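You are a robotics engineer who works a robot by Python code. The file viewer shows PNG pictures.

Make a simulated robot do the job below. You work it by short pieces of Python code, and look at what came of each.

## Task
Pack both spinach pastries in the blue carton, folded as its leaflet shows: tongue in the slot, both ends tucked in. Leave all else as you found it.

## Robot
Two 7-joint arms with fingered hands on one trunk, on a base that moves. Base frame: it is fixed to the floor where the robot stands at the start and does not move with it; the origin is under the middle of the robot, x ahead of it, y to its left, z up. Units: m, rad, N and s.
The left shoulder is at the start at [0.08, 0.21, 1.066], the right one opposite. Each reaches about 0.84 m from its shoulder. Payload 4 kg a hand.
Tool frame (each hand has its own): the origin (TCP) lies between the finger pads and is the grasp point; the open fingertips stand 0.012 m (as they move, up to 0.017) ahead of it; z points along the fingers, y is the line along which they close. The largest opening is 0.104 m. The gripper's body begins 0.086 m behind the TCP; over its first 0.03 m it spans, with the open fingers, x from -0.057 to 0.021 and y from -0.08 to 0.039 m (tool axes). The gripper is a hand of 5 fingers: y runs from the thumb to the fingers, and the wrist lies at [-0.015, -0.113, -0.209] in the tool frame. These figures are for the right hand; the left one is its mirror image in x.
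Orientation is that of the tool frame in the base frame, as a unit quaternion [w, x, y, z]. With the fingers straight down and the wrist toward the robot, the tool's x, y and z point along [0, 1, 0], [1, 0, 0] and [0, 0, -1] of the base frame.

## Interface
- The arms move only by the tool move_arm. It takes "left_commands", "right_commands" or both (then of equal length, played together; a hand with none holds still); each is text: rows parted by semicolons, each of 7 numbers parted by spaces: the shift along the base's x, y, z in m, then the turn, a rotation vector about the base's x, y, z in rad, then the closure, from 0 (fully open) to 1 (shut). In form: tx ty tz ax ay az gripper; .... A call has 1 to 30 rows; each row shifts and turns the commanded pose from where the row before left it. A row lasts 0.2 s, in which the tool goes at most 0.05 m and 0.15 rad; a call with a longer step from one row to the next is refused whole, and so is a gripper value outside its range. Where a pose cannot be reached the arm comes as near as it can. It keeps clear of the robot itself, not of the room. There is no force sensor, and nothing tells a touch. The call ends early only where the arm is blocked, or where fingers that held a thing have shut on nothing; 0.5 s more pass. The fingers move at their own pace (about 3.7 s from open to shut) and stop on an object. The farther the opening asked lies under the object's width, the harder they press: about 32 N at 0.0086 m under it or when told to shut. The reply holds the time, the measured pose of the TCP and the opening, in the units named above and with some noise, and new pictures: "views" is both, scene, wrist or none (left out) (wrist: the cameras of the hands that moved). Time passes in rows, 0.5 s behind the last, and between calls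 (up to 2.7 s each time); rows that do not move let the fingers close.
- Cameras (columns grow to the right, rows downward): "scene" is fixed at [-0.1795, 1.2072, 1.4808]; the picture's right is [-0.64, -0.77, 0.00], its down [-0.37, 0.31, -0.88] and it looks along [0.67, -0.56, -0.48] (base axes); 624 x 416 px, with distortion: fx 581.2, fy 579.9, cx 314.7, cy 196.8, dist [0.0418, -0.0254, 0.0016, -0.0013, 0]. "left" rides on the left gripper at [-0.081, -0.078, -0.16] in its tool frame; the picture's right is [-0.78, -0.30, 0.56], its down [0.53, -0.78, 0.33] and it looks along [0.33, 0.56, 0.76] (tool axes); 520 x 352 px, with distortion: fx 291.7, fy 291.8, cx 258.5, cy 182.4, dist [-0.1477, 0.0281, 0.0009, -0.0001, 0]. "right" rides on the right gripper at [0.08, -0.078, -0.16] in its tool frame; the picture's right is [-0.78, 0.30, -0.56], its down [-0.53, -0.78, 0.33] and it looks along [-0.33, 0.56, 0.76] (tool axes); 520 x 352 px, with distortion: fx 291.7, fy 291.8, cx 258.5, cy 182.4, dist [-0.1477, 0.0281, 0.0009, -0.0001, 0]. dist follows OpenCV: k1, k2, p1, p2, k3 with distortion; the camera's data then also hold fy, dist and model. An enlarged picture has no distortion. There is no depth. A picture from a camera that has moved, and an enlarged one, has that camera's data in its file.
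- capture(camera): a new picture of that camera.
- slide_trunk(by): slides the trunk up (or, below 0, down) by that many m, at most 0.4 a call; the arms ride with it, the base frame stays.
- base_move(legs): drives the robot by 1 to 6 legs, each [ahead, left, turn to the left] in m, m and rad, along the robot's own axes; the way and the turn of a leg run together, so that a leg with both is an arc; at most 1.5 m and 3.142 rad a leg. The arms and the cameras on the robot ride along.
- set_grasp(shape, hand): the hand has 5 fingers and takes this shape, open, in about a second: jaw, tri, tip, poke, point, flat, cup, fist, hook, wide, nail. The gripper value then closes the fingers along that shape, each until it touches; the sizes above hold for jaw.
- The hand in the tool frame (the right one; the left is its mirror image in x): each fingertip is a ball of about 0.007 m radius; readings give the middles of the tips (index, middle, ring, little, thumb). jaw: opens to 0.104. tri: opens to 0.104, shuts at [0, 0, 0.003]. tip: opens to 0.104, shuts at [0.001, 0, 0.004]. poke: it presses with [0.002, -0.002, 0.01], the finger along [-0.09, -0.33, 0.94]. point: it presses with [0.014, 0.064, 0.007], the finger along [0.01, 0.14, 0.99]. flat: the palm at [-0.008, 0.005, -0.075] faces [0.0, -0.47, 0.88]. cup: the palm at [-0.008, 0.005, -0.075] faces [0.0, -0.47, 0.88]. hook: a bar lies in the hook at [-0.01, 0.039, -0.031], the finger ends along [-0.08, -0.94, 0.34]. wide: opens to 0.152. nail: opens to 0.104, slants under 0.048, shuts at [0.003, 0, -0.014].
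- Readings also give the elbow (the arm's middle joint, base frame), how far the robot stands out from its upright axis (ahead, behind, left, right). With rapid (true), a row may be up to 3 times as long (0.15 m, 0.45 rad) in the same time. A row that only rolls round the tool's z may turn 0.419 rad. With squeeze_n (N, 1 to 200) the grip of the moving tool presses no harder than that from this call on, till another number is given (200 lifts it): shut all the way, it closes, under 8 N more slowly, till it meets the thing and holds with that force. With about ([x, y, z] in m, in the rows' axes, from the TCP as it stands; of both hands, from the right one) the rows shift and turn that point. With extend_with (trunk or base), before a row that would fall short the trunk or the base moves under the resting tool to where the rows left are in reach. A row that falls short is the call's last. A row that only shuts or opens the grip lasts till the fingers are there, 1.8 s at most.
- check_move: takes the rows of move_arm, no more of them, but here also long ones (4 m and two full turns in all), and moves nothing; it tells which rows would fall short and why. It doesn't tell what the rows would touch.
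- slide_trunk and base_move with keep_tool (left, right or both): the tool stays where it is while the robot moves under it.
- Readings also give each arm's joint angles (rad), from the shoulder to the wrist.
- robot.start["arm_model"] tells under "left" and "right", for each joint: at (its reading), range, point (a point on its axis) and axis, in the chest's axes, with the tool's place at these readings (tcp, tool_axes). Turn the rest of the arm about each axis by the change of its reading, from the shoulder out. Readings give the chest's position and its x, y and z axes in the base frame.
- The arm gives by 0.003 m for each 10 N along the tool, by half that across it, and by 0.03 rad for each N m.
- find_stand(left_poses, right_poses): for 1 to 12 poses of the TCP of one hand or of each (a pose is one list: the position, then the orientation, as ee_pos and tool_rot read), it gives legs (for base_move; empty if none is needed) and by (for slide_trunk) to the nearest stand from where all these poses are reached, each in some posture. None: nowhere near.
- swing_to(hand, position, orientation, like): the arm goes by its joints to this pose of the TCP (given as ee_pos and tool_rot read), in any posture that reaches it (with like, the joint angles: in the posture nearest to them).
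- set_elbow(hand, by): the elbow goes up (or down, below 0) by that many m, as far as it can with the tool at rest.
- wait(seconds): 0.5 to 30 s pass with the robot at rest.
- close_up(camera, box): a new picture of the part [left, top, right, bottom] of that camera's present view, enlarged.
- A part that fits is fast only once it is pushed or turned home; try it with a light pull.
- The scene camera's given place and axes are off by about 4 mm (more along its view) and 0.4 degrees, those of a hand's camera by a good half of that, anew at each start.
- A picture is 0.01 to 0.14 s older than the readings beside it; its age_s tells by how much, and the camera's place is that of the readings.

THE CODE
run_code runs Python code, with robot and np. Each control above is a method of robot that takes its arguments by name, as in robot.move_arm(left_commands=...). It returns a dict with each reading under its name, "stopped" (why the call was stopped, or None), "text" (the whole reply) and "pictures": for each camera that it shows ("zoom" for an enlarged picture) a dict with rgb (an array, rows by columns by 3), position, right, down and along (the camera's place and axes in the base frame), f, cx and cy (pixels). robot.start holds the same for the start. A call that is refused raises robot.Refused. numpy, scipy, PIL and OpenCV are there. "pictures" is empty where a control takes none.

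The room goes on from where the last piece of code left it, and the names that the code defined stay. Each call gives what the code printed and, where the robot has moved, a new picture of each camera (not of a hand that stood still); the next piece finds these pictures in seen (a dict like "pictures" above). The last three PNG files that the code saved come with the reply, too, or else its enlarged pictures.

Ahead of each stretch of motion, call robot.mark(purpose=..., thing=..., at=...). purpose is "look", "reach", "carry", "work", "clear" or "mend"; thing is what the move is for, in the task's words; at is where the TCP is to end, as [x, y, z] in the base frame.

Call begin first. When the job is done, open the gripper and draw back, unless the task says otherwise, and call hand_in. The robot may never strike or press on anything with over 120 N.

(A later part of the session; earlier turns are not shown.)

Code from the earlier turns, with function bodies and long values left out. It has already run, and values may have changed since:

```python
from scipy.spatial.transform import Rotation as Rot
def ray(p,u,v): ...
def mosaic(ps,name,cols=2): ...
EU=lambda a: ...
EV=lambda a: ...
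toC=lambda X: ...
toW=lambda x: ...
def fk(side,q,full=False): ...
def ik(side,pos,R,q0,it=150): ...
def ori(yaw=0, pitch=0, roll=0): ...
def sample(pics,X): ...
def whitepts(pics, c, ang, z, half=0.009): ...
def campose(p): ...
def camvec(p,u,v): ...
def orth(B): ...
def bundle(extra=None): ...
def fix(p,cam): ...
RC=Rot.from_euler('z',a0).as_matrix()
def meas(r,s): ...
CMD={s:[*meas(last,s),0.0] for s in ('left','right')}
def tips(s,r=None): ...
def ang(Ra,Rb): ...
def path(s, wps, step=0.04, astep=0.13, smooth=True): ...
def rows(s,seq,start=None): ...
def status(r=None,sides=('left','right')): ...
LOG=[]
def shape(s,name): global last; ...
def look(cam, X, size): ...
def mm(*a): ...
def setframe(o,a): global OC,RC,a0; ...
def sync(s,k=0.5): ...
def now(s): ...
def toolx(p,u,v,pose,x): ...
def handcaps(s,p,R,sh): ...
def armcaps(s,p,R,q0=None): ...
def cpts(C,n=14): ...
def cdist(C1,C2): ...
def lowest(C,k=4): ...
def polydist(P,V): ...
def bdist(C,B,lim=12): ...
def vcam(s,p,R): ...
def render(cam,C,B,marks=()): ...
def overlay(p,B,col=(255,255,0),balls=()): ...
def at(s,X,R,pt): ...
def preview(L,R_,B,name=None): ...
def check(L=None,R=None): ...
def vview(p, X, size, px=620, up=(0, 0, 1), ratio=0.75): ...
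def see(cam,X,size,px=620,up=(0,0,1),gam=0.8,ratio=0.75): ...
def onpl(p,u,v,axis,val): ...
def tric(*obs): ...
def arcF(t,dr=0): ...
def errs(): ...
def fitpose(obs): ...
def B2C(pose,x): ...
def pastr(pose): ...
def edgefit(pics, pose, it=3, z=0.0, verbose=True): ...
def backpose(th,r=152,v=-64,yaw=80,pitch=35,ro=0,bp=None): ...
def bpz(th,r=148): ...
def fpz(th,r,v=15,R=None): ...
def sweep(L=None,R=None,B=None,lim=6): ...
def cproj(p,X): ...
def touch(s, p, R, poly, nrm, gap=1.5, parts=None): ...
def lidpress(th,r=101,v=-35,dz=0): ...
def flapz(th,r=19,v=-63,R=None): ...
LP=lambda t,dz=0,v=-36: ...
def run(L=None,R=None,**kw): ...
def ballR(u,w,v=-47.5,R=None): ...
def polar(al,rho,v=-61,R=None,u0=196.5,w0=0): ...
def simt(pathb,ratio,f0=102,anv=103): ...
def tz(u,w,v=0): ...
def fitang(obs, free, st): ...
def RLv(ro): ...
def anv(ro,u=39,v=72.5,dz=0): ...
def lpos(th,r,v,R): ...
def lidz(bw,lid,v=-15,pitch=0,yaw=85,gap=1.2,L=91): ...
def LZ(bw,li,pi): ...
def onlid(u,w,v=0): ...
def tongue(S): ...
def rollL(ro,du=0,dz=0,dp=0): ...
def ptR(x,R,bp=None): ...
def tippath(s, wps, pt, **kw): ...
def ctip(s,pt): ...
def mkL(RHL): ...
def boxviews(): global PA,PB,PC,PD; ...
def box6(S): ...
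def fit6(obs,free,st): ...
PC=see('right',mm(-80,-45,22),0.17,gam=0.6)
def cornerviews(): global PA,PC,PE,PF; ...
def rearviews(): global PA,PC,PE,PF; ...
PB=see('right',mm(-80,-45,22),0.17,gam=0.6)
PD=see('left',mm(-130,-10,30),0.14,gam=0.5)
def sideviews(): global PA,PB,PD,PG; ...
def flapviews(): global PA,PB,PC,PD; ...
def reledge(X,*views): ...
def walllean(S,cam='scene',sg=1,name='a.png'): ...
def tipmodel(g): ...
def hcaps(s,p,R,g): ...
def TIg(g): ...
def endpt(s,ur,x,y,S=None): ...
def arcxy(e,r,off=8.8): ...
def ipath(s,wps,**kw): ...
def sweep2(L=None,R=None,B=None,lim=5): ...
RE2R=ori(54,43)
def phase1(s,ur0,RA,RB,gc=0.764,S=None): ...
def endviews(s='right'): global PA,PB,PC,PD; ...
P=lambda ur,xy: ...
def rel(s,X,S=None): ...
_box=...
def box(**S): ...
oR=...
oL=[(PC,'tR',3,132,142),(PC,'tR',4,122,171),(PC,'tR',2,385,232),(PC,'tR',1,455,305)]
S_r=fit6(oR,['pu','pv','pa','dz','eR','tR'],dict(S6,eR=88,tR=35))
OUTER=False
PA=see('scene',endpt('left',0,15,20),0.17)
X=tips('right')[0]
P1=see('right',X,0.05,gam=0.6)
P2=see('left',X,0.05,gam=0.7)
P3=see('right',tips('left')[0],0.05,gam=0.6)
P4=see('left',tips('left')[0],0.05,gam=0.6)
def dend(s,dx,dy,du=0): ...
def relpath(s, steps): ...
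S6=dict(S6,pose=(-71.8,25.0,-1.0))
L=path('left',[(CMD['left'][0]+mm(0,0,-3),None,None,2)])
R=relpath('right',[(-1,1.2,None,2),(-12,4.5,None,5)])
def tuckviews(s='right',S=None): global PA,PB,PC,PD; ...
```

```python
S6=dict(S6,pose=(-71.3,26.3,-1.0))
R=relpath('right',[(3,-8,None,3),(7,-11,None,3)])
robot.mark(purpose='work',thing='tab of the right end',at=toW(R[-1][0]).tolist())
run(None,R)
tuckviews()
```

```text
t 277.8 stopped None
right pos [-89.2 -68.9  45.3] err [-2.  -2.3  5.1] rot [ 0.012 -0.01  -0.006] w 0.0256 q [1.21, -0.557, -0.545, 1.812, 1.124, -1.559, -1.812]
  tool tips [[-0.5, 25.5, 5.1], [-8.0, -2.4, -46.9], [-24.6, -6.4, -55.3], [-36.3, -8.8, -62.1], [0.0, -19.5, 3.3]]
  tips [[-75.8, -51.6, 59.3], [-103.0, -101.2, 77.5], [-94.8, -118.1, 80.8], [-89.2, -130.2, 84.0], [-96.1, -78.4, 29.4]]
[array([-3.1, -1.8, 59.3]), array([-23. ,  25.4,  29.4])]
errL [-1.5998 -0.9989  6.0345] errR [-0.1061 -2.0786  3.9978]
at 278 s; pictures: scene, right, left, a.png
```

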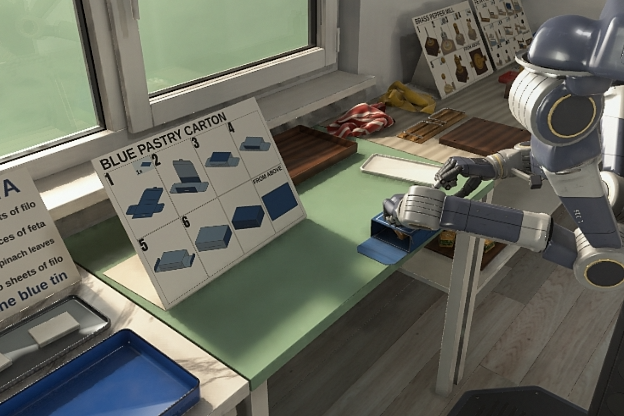

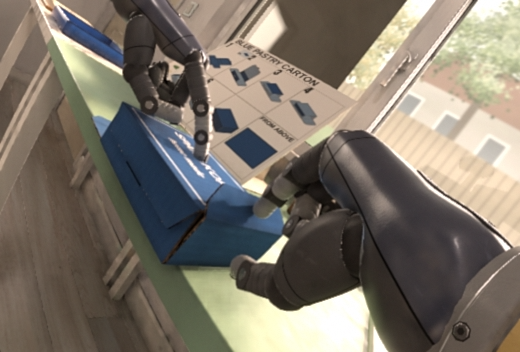

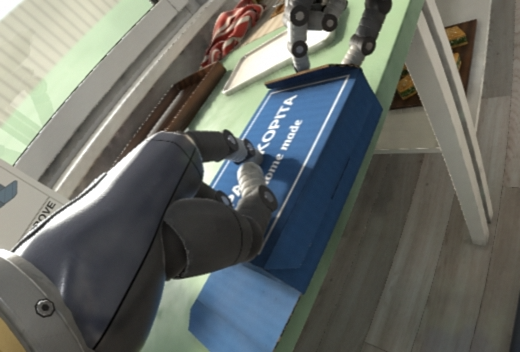

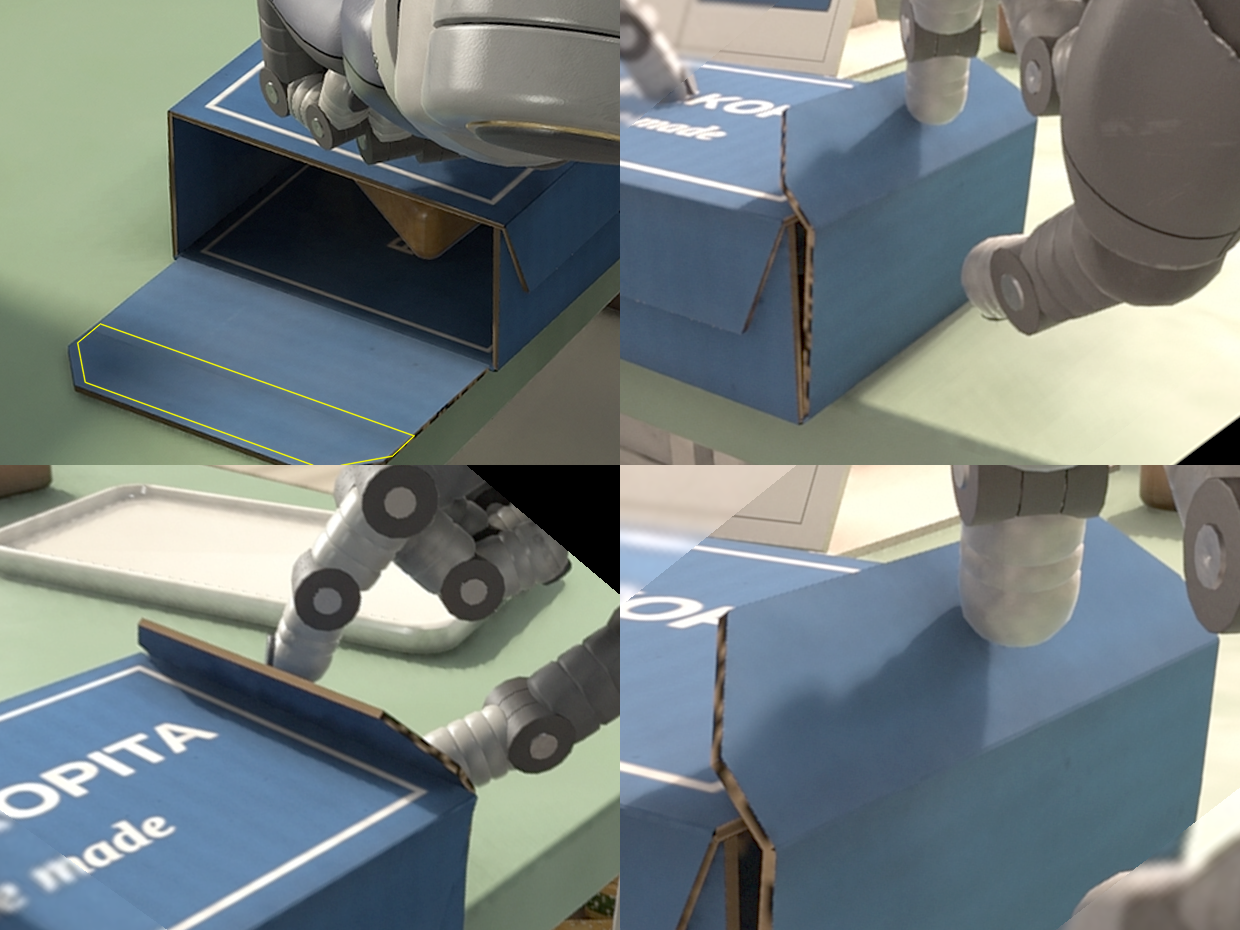

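```python
OUTER=True
oR=[(PB,'tR',0,186,229),(PB,'tR',1,162,191),(PB,'tR',2,162,114),(PB,'eR',0,183,415),(PB,'otR',5,416,119),(PB,'otR',4,397,90),(PB,'otR',3,360,62),(PB,'base',0,179,417)]
oL=[(PC,'tR',3,139,162),(PC,'tR',4,139,181),(PC,'tR',2,381,254),(PC,'tR',1,455,312)]
S_r=fit6(oR,['pv','pa','dz','eR','tR'],dict(S6,eR=84,tR=45,pose=(-71.5,27,-1)))
S_l=fit6(oL,['pu','pv','pa','tR'],dict(S_r))
OUTER=False
print([rel('right',x,S_r) for x in tips('right')[[0,4]]], rel('right',ctip('right',TIg(CMD['right'][2])),S_r))
P1=see('right',endpt('right',-49,2,42,S_r),0.03,gam=0.6);P2=see('right',endpt('right',-49,2,0,S_r),0.03,gam=0.6)
mosaic([P1,P2,overlay(PB,box6(S_r)),overlay(PC,box6(S_l))],'a.png',2)
```

```text
{'pv': 31.5, 'pa': -1.3, 'dz': -1.1, 'eR': 82.7, 'tR': 48.2} res mm [1.5, 1.2, -0.1, -0.7, 0.1, -0.3, -0.4, 0.8, 1.1, 0.1, 0.4, -0.7, -2.8, -2.5, -0.7, 1.3]
{'pu': -72.7, 'pv': 32.9, 'pa': -1.9, 'tR': 45.9} res mm [-0.1, -0.5, -0.1, -0.2, -0.2, 0.4, 0.3, -0.0]
[array([-2.4,  3.4, 59.3]), array([-22.1,  30.7,  29.4])] [-4.7  4.3 50.5]
at 278 s; pictures: a.png
```

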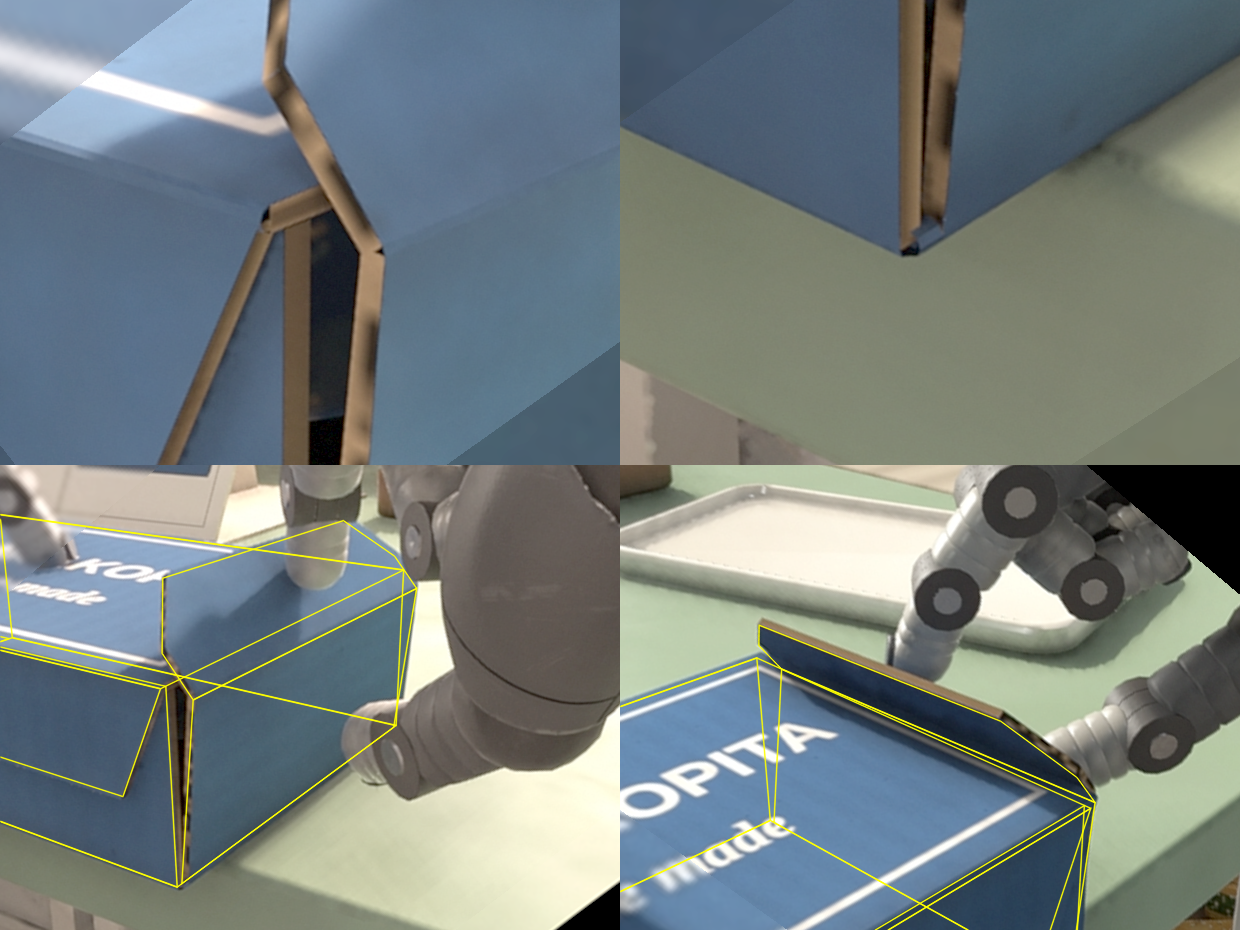

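```python
S6=dict(S6,pose=(-71.5,31.5,-1.4))
R=relpath('right',[(-0.5,-3,None,2),(2.5,-5.2,None,2),(7.5,-7.7,None,2)])
robot.mark(purpose='work',thing='tab of the right end',at=toW(R[-1][0]).tolist())
run(None,R)
tuckviews()
```

```text
t 279.5 stopped None
right pos [-89.  -73.2  36.6] err [-1.7  0.9  4.1] rot [ 0.013 -0.011 -0.004] w 0.0242 q [1.21, -0.541, -0.534, 1.784, 1.136, -1.564, -1.829]
  tool tips [[-0.1, 16.9, 3.2], [-8.0, -2.4, -46.9], [-24.6, -6.4, -55.3], [-36.3, -8.8, -62.1], [0.0, -19.5, 3.3]]
  tips [[-80.5, -61.7, 46.1], [-102.9, -105.6, 68.7], [-94.7, -122.4, 72.0], [-89.0, -134.5, 75.3], [-96.0, -82.7, 20.7]]
[array([-6.7, 13.7, 46.1]), array([-21.7,  35.1,  20.7])]
errL [-2.1702 -2.0678  6.3674] errR [0.4829 1.6562 4.7492]
at 279 s; pictures: scene, right, a.png
```

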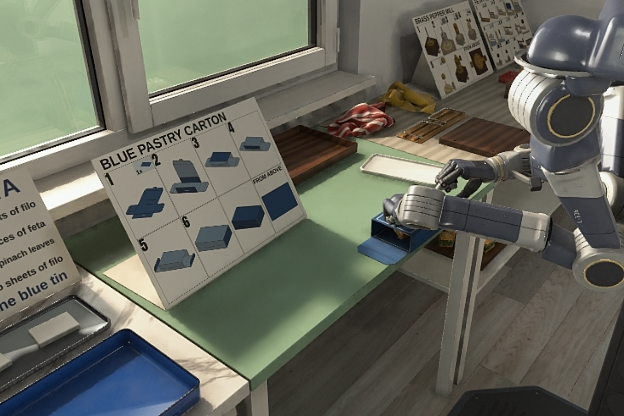

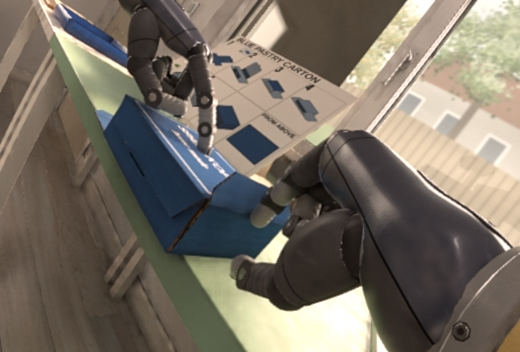

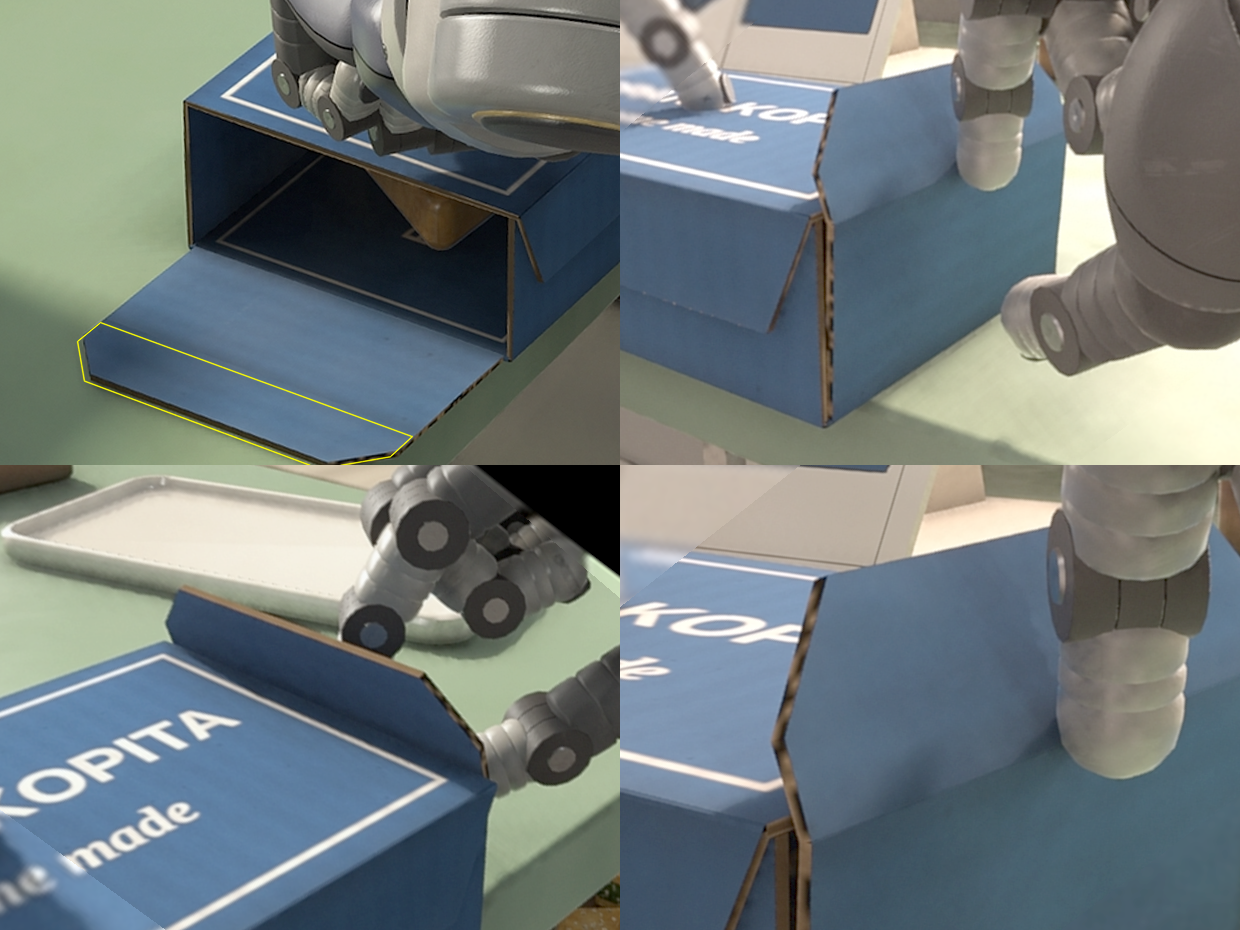

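```python
def abspath(s,steps,ur=-5):
    return ipath(s,[(endpt(s,ur,a,b),R_,g,n) for a,b,R_,g,n in steps])
print(rel('right',ctip('right',TIg(CMD['right'][2]))))
R=abspath('right',[(14,55,None,None,2),(11,66,None,None,2),(3,68.5,None,None,3)])
robot.mark(purpose='mend',thing='tab of the right end',at=toW(R[-1][0]).tolist())
run(None,R)
def tipviews(s='right'):
    global PA,PB,PC,PD
    o='left' if s=='right' else 'right';X=tips(s)[0]+mm(0,0,-5)
    PA=see(o,X,0.05,gam=0.7);PB=see(s,endpt(s,-20,8,35),0.13,gam=0.6)
    PC=see(o,endpt(s,0,5,45),0.14,gam=0.7);PD=see(s,X,0.05,gam=0.6)
    mosaic([PA,PB,PC,PD],'a.png',2)
    print([rel(s,x) for x in tips(s)[[0,4]]],'cmd',rel(s,ctip(s,TIg(CMD[s][2]))));errs()
tipviews()
```

```text
[-4.5 11.8 42.8]
t 281.2 stopped None
right pos [-88.4 -64.5  58.3] err [-0.8  0.8  0.1] rot [ 0.003 -0.002 -0.004] w 0.0254 q [1.203, -0.578, -0.562, 1.871, 1.098, -1.559, -1.768]
  tool tips [[0.6, 19.7, 4.5], [-8.0, -2.4, -46.9], [-24.6, -6.4, -55.3], [-36.3, -8.8, -62.1], [0.0, -19.5, 3.3]]
  tips [[-78.6, -50.1, 68.6], [-102.0, -96.5, 90.9], [-93.8, -113.3, 94.2], [-88.1, -125.4, 97.6], [-95.5, -74.1, 42.6]]
[array([-5.1,  2. , 68.6]), array([-21.4,  26.5,  42.6])] cmd [-5.   3.  68.5]
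errL [-1.6851 -3.0563  6.699 ] errR [-1.6201  0.774  -0.5357]
at 281 s; pictures: scene, right, left, a.png
```

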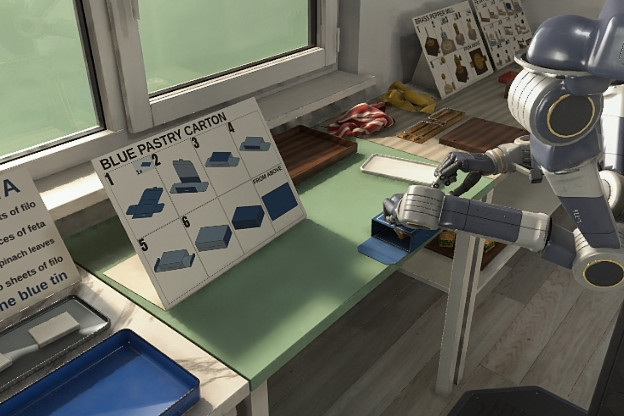

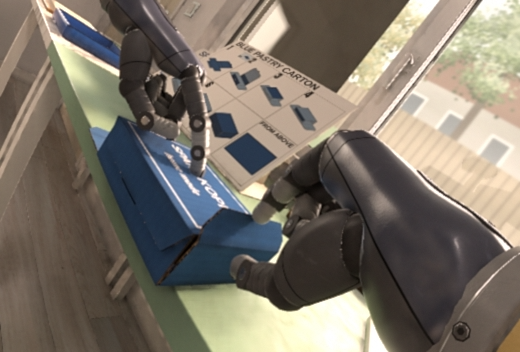

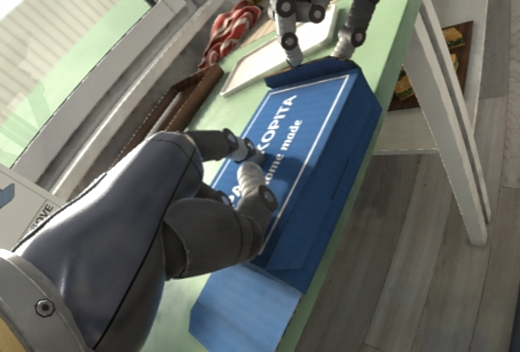

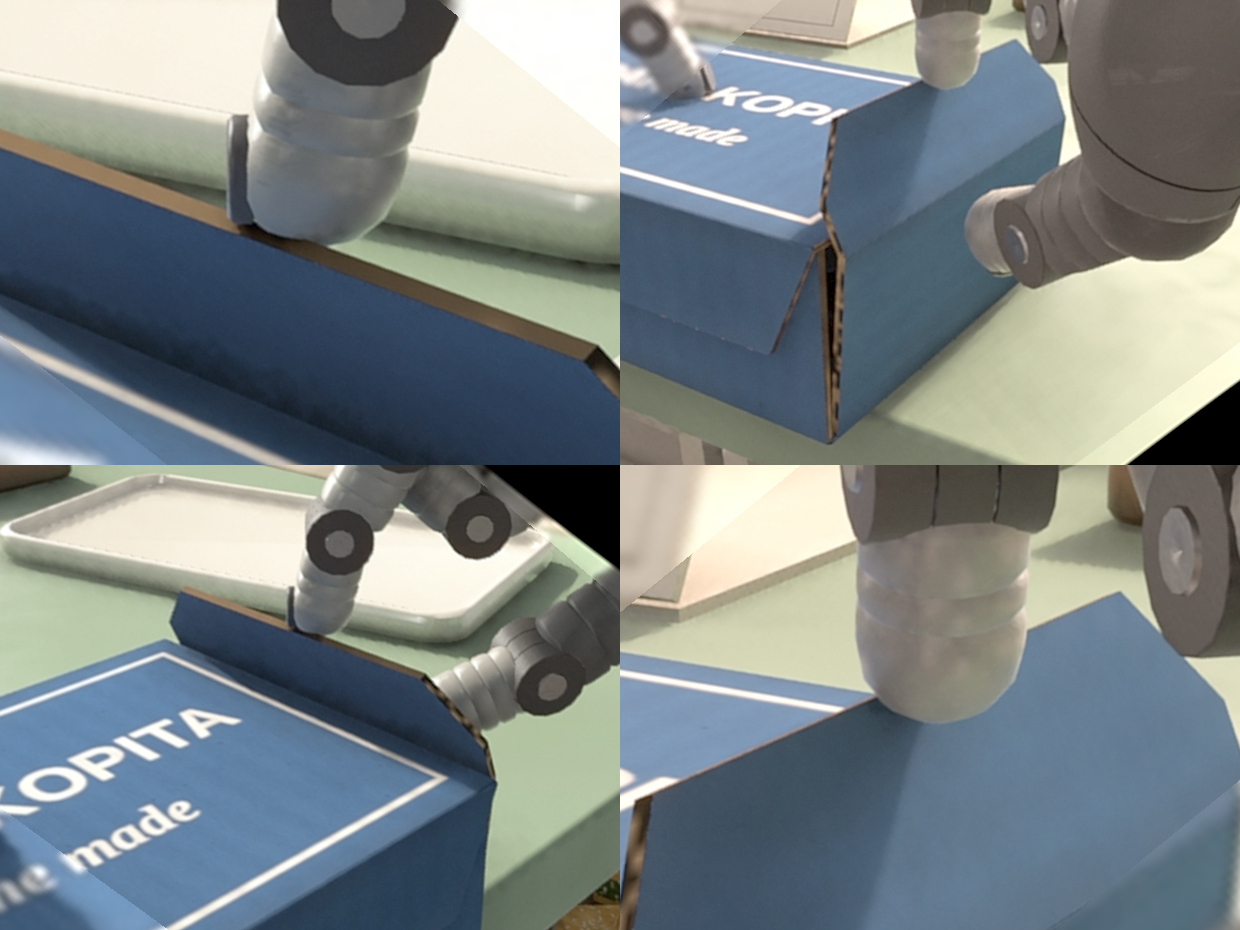

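```python
def boxray(p,uv,S):
    po=S['pose'];Rz=Rot.from_euler('z',po[2],degrees=True).as_matrix();o,d=ray(p,*uv)
    return Rz.T@(toC(o)-mm(po[0],po[1],S.get('dz',0)))*1000,Rz.T@RC.T@d/np.linalg.norm(d)
def meet(rs):
    A=sum(np.eye(3)-np.outer(d,d) for o,d in rs);b=sum((np.eye(3)-np.outer(d,d))@o for o,d in rs);X=np.linalg.solve(A,b)
    return X,[round(float(np.linalg.norm(np.cross(X-o,d))),1) for o,d in rs]
OUTER=True
oR=[(PB,'tR',0,217,258),(PB,'tR',1,201,209),(PB,'tR',2,210,122),(PB,'eR',0,213,436),(PB,'otR',5,445,119),(PB,'otR',4,432,80),(PB,'otR',3,397,41)]
oL=[(PC,'tR',3,182,129),(PC,'tR',4,169,160),(PC,'tR',2,422,216),(PC,'tR',1,481,290)]
S_r=fit6(oR,['pu','pv','pa','dz','eR','tR'],dict(S6,eR=85,tR=20))
S_l=fit6(oL,['pu','pv','pa','dz'],dict(S_r))
OUTER=False
rs=[boxray(PD,(322,172),S_r),boxray(PA,(325,165),S_l)];X,res=meet(rs);print(rs);print('ball',X[0],-X[1]-79.7,X[2],res)
e,t=np.radians([S_r['eR'],S_r['tR']]);print('tip outer',42*np.cos(e)+24.5*np.cos(e+t)+1.8*np.sin(e+t),42*np.sin(e)+24.5*np.sin(e+t)-1.8*np.cos(e+t))
```

```text
{'pu': -70.3, 'pv': 29.9, 'pa': -1.8, 'dz': -2.4, 'eR': 85.1, 'tR': 28.1} res mm [0.4, 0.4, -0.5, -0.3, 0.4, -0.6, 0.0, -0.0, 0.1, 0.3, 0.2, 0.6, -0.5, -0.2]
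{'pu': -72.7, 'pv': 28.3, 'pa': -1.8, 'dz': -1.2} res mm [-0.1, -0.1, 0.1, -0.0, -0.4, 0.6, 0.4, -0.5]
[(array([-174.6556, -183.6048,  122.3835]), array([ 0.8278,  0.5017, -0.251 ])), (array([-166.2574,   90.0393,  160.154 ]), array([ 0.6455, -0.6751, -0.357 ]))]
ball -3.7046391379749424 0.23883332742148866 70.40540896695084 [0.1, 0.1]
tip outer -4.4464560695449284 65.07391017914443
at 281 s; pictures: none, as the robot has not moved
```

```python
S6=dict(S6,pose=(-71.3,29.9,-1.8))   # as the right camera sees it; true y = reading + 1.8
def Rup(s,a,R0): return Rot.from_euler('x',a*(1 if s=='left' else -1),degrees=True).as_matrix()@R0
c0=rel('right',ctip('right',TIg(CMD['right'][2])));print(c0)
ox=c0[1]-0.24
R=abspath('right',[(-3.3+ox,69.4-3,Rup('right',8,RE2R),None,2),(-6.3+ox,67.7-5,Rup('right',16,RE2R),None,2),(-7.2+ox,64.8-6,None,None,2),(-5.6+ox,61.7-6.3,None,None,2),(-1.1+ox,58.4-6.3,None,None,2)],ur=c0[0])
sweep2(None,R,None)
if check(None,R):
    robot.mark(purpose='work',thing='tab of the right end',at=toW(R[-1][0]).tolist())
    run(None,R);tipviews()
```

```text
[-4.7  1.4 68.5]
min LR (67.7, 'l_idx2', 'r_idx2', 5)
every row is in reach
t 283.6 stopped None
right pos [-90.5 -65.   48.9] err [-2.9  1.1  2.7] rot [ 0.007 -0.006 -0.002] w 0.0257 q [1.246, -0.693, -0.665, 2.007, 0.78, -1.487, -1.857]
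  tool tips [[0.3, 19.2, 2.1], [-8.0, -2.4, -46.9], [-24.6, -6.4, -55.3], [-36.3, -8.8, -62.1], [0.0, -19.5, 3.3]]
  tips [[-81.6, -49.7, 56.7], [-104.1, -87.0, 88.9], [-95.9, -102.3, 96.8], [-90.2, -113.0, 103.3], [-97.5, -78.6, 36.4]]
[array([-7.8,  0.2, 56.7]), array([-22.8,  29.6,  36.4])] cmd [-4.7  0.1 52.1]
errL [-1.7338 -3.4804  6.8632] errR [-1.896   1.0215  1.5561]
at 284 s; pictures: scene, right, left, a.png
```

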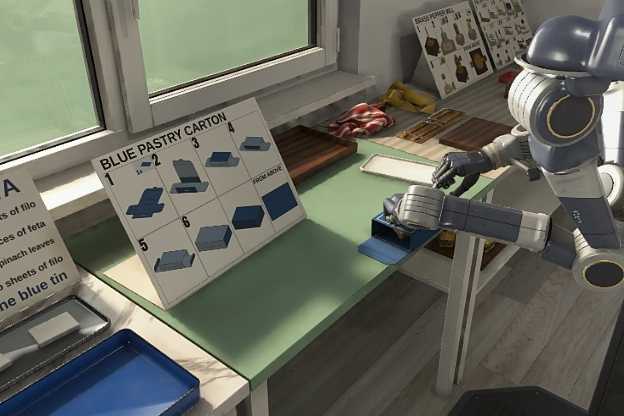

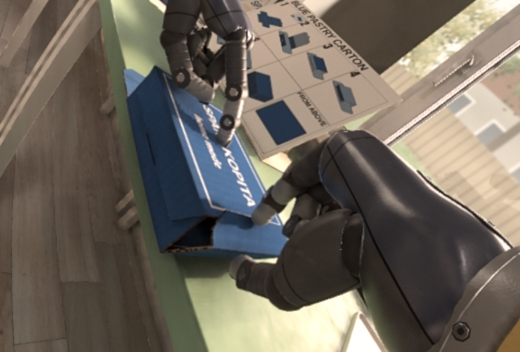

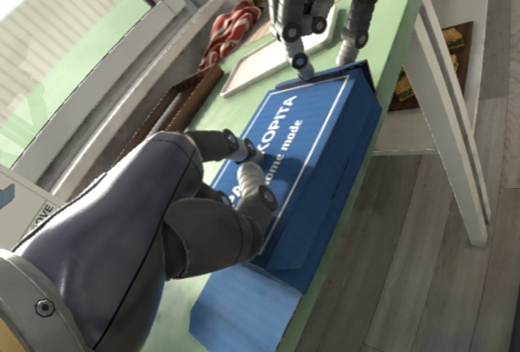

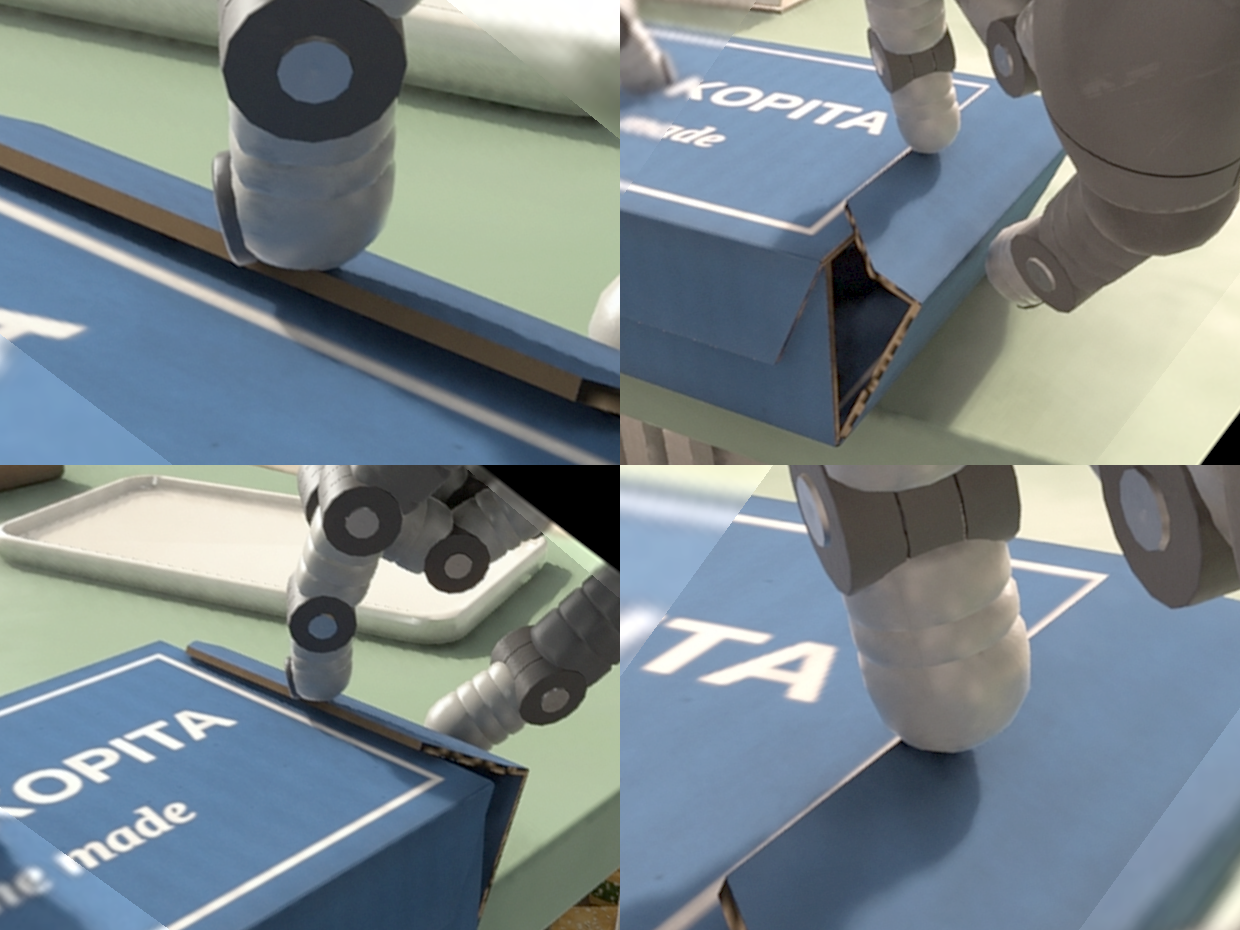

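```python
R=abspath('right',[(5.5,49,Rup('right',12,RE2R),None,2),(9.5,45,Rup('right',5,RE2R),None,2),(10.8,41,RE2R,None,2)],ur=c0[0])
if check(None,R):
    robot.mark(purpose='work',thing='tab of the right end',at=toW(R[-1][0]).tolist())
    run(None,R);tipviews()
```

```text
every row is in reach
t 285.4 stopped None
right pos [-90.6 -73.2  37.7] err [-2.7  1.4  7. ] rot [ 0.007 -0.013  0.001] w 0.0246 q [1.354, -0.588, -0.578, 1.784, 1.058, -1.655, -1.878]
  tool tips [[-0.2, 21.8, 5.1], [-8.0, -2.4, -46.9], [-24.6, -6.4, -55.3], [-36.3, -8.8, -62.1], [0.0, -19.5, 3.3]]
  tips [[-79.2, -57.7, 49.1], [-104.3, -105.5, 70.0], [-96.0, -122.3, 73.4], [-90.4, -134.3, 76.7], [-97.4, -82.8, 21.9]]
[array([-5.1,  8.1, 49.1]), array([-22.6,  33.8,  21.9])] cmd [-4.7 10.8 41. ]
errL [-2.6802 -4.1551  5.0546] errR [-2.8808  2.2172  5.8053]
at 285 s; pictures: scene, right, a.png
```

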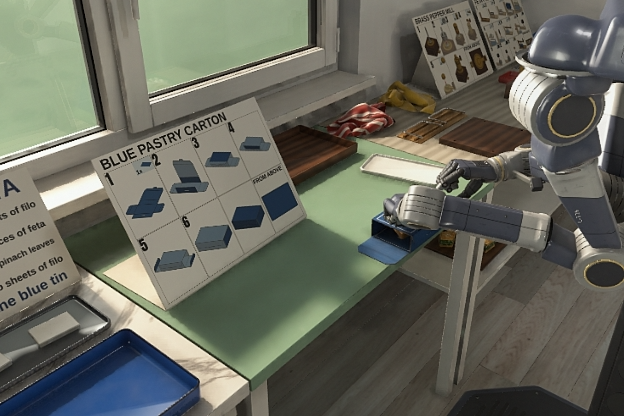

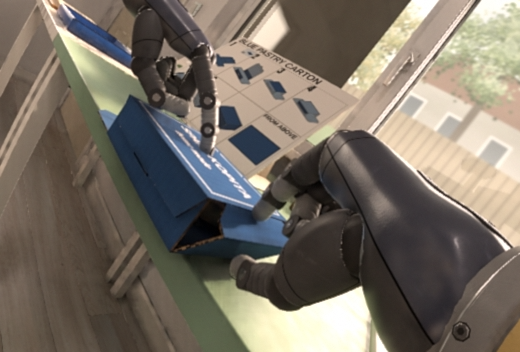

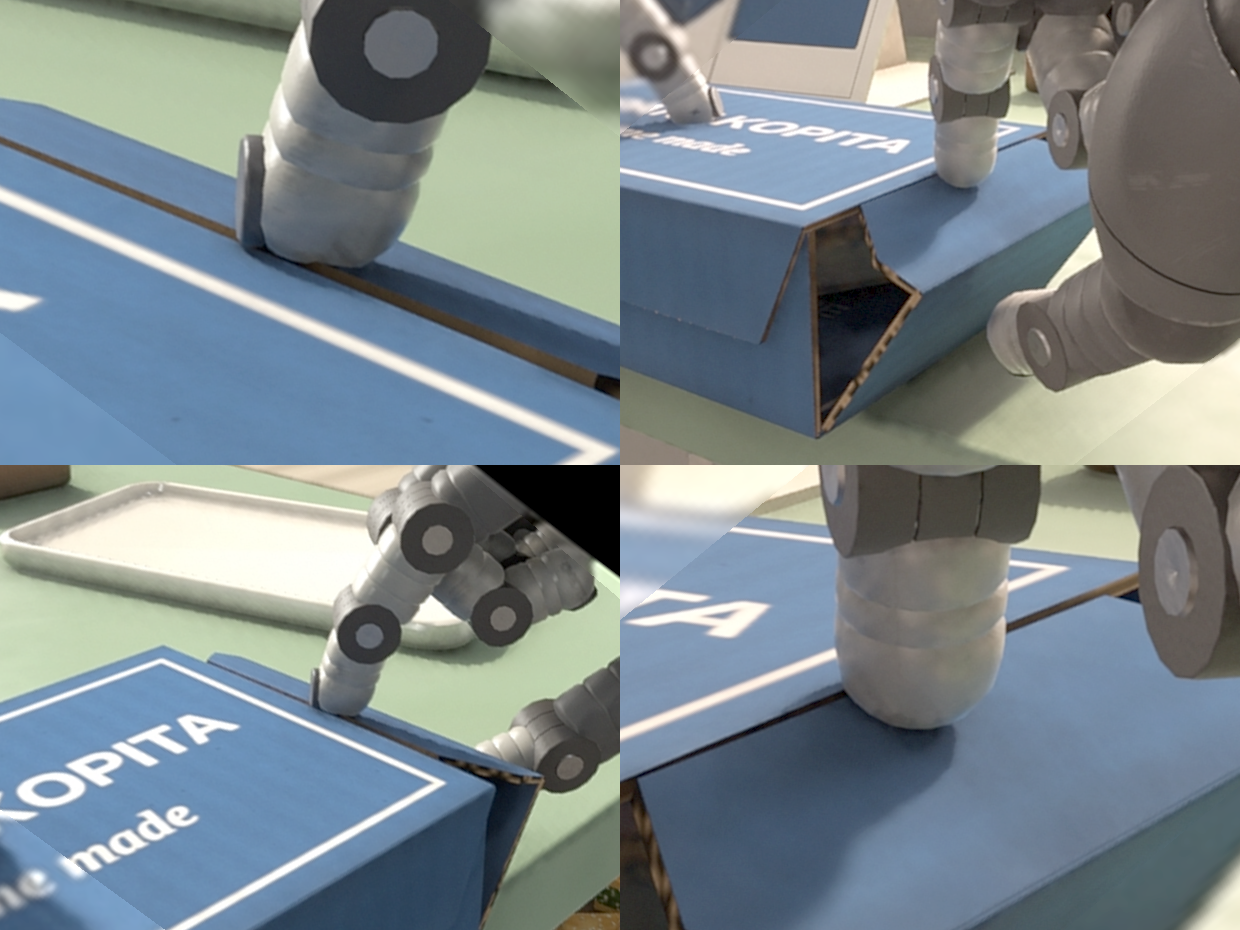

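```python
OUTER=True
oR=[(PB,'tR',0,291,294),(PB,'tR',1,252,264),(PB,'otR',2,242,206),(PB,'eR',0,203,427),(PB,'otR',3,424,139),(PB,'fw',1,197,236)]
oL=[(PC,'otR',3,208,195),(PC,'otR',4,218,189),(PC,'otR',2,438,289),(PC,'otR',0,541,312)]
S_r=fit6(oR,['pu','pv','pa','dz','eR','tR'],dict(S6,eR=55,tR=100))
S_l=fit6(oL,['pu','pv','pa','dz'],dict(S_r))
Bl=box6(S_l);Br=box6(S_r)
OUTER=False
def tipouter(S,n='R'):
    e,t=np.radians([S['e'+n],S['t'+n]]);return round(42*np.cos(e)+24.5*np.cos(e+t)+1.8*np.sin(e+t),1),round(42*np.sin(e)+24.5*np.sin(e+t)-1.8*np.cos(e+t),1)
rs=[boxray(PD,(301,180),S_r),boxray(PA,(335,190),S_l)];X,res=meet(rs);print('ball',X[0],-X[1]-79.7,X[2],res,'tip',tipouter(S_r))
P1=see('right',endpt('right',-36,1,42),0.03,gam=0.6);P2=see('scene',endpt('right',-5,5,45),0.08,gam=0.7)
mosaic([P1,P2,overlay(PB,{k:Br[k] for k in ('olid','otR','eR')}),overlay(PC,{k:Bl[k] for k in ('olid','otR')})],'a.png',2)
```

```text
{'pu': -61.1, 'pv': 30.5, 'pa': -4.7, 'dz': -4.7, 'eR': 57.5, 'tR': 99.0} res mm [-0.1, 0.6, -0.4, 0.1, 0.2, -0.7, 1.0, 0.3, -0.3, 0.6, -0.4, -0.8]
{'pu': -70.2, 'pv': 22.5, 'pa': -1.4, 'dz': -5.0} res mm [0.4, 0.1, -0.3, -0.1, -0.2, -0.0, 0.2, -0.0]
ball -5.7038419106438445 5.110892580439113 51.311657010756214 [0.3, 0.3] tip (0.8, 46.9)
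at 285 s; pictures: a.png
```

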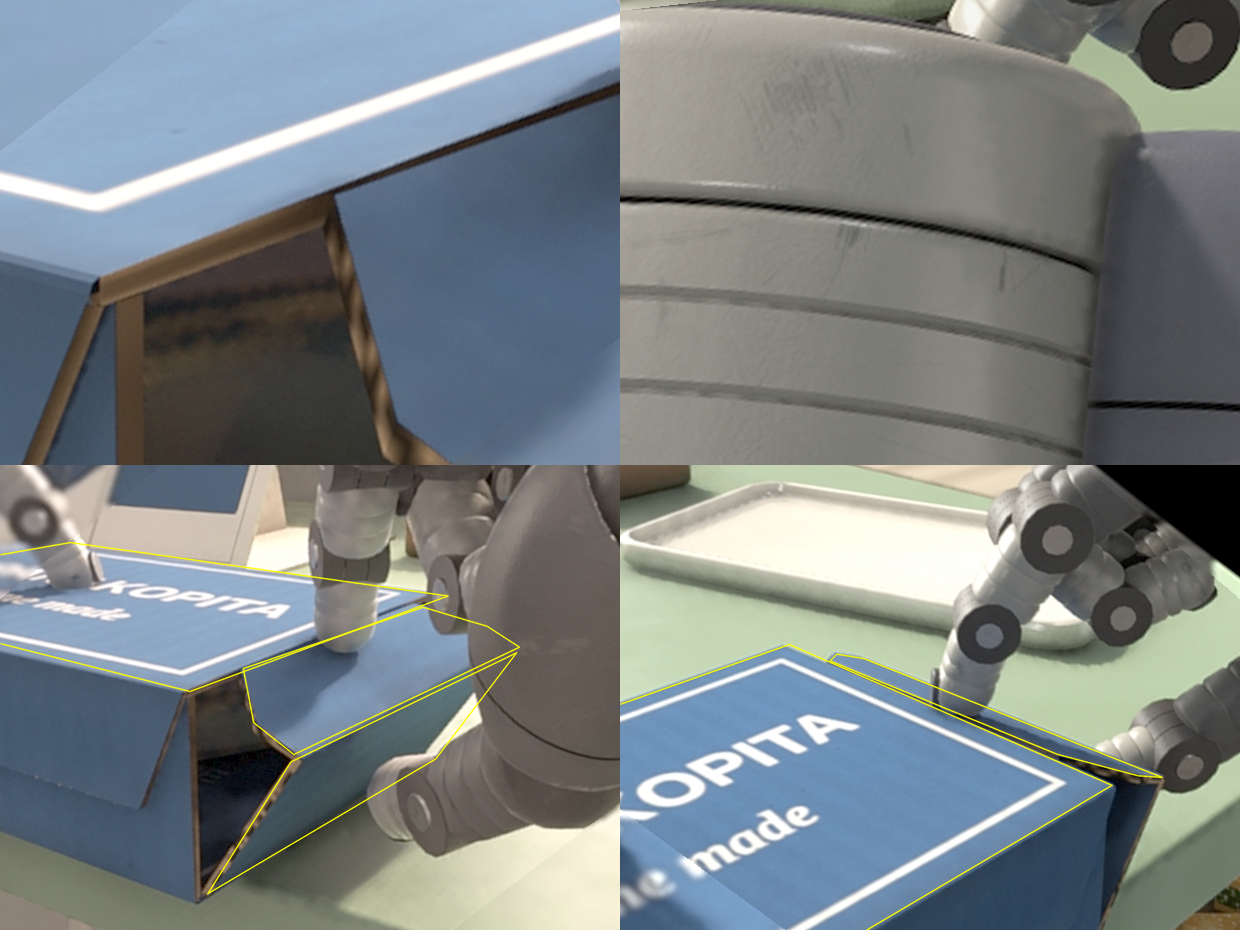

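```python
R=abspath('right',[(15.5,40.7,None,None,3)],ur=c0[0])
robot.mark(purpose='work',thing='tab of the right end',at=toW(R[-1][0]).tolist())
run(None,R);tipviews()
P1=see('right',endpt('right',-36,3,42),0.035,gam=0.6);P2=see('right',endpt('right',36,3,44),0.05,gam=0.6);mosaic([P1,P2],'b.png',2)
```

```text
t 286.5 stopped None
right pos [-90.6 -73.7  37.4] err [-2.5  5.6  7. ] rot [ 0.008 -0.016  0.007] w 0.025 q [1.354, -0.581, -0.576, 1.78, 1.063, -1.66, -1.876]
  tool tips [[-1.3, 21.6, 4.0], [-8.0, -2.4, -46.9], [-24.6, -6.4, -55.3], [-36.3, -8.8, -62.1], [0.0, -19.5, 3.3]]
  tips [[-78.9, -59.5, 49.5], [-104.2, -106.1, 69.6], [-95.8, -122.8, 73.0], [-90.1, -134.9, 76.4], [-97.3, -83.4, 21.5]]
[array([-4.8,  9.9, 49.5]), array([-22.4,  34.3,  21.5])] cmd [-4.7 15.5 40.7]
errL [-2.4613 -3.9337  4.7247] errR [-1.836   5.2469  6.4198]
at 286 s; pictures: scene, left, a.png, b.png
```

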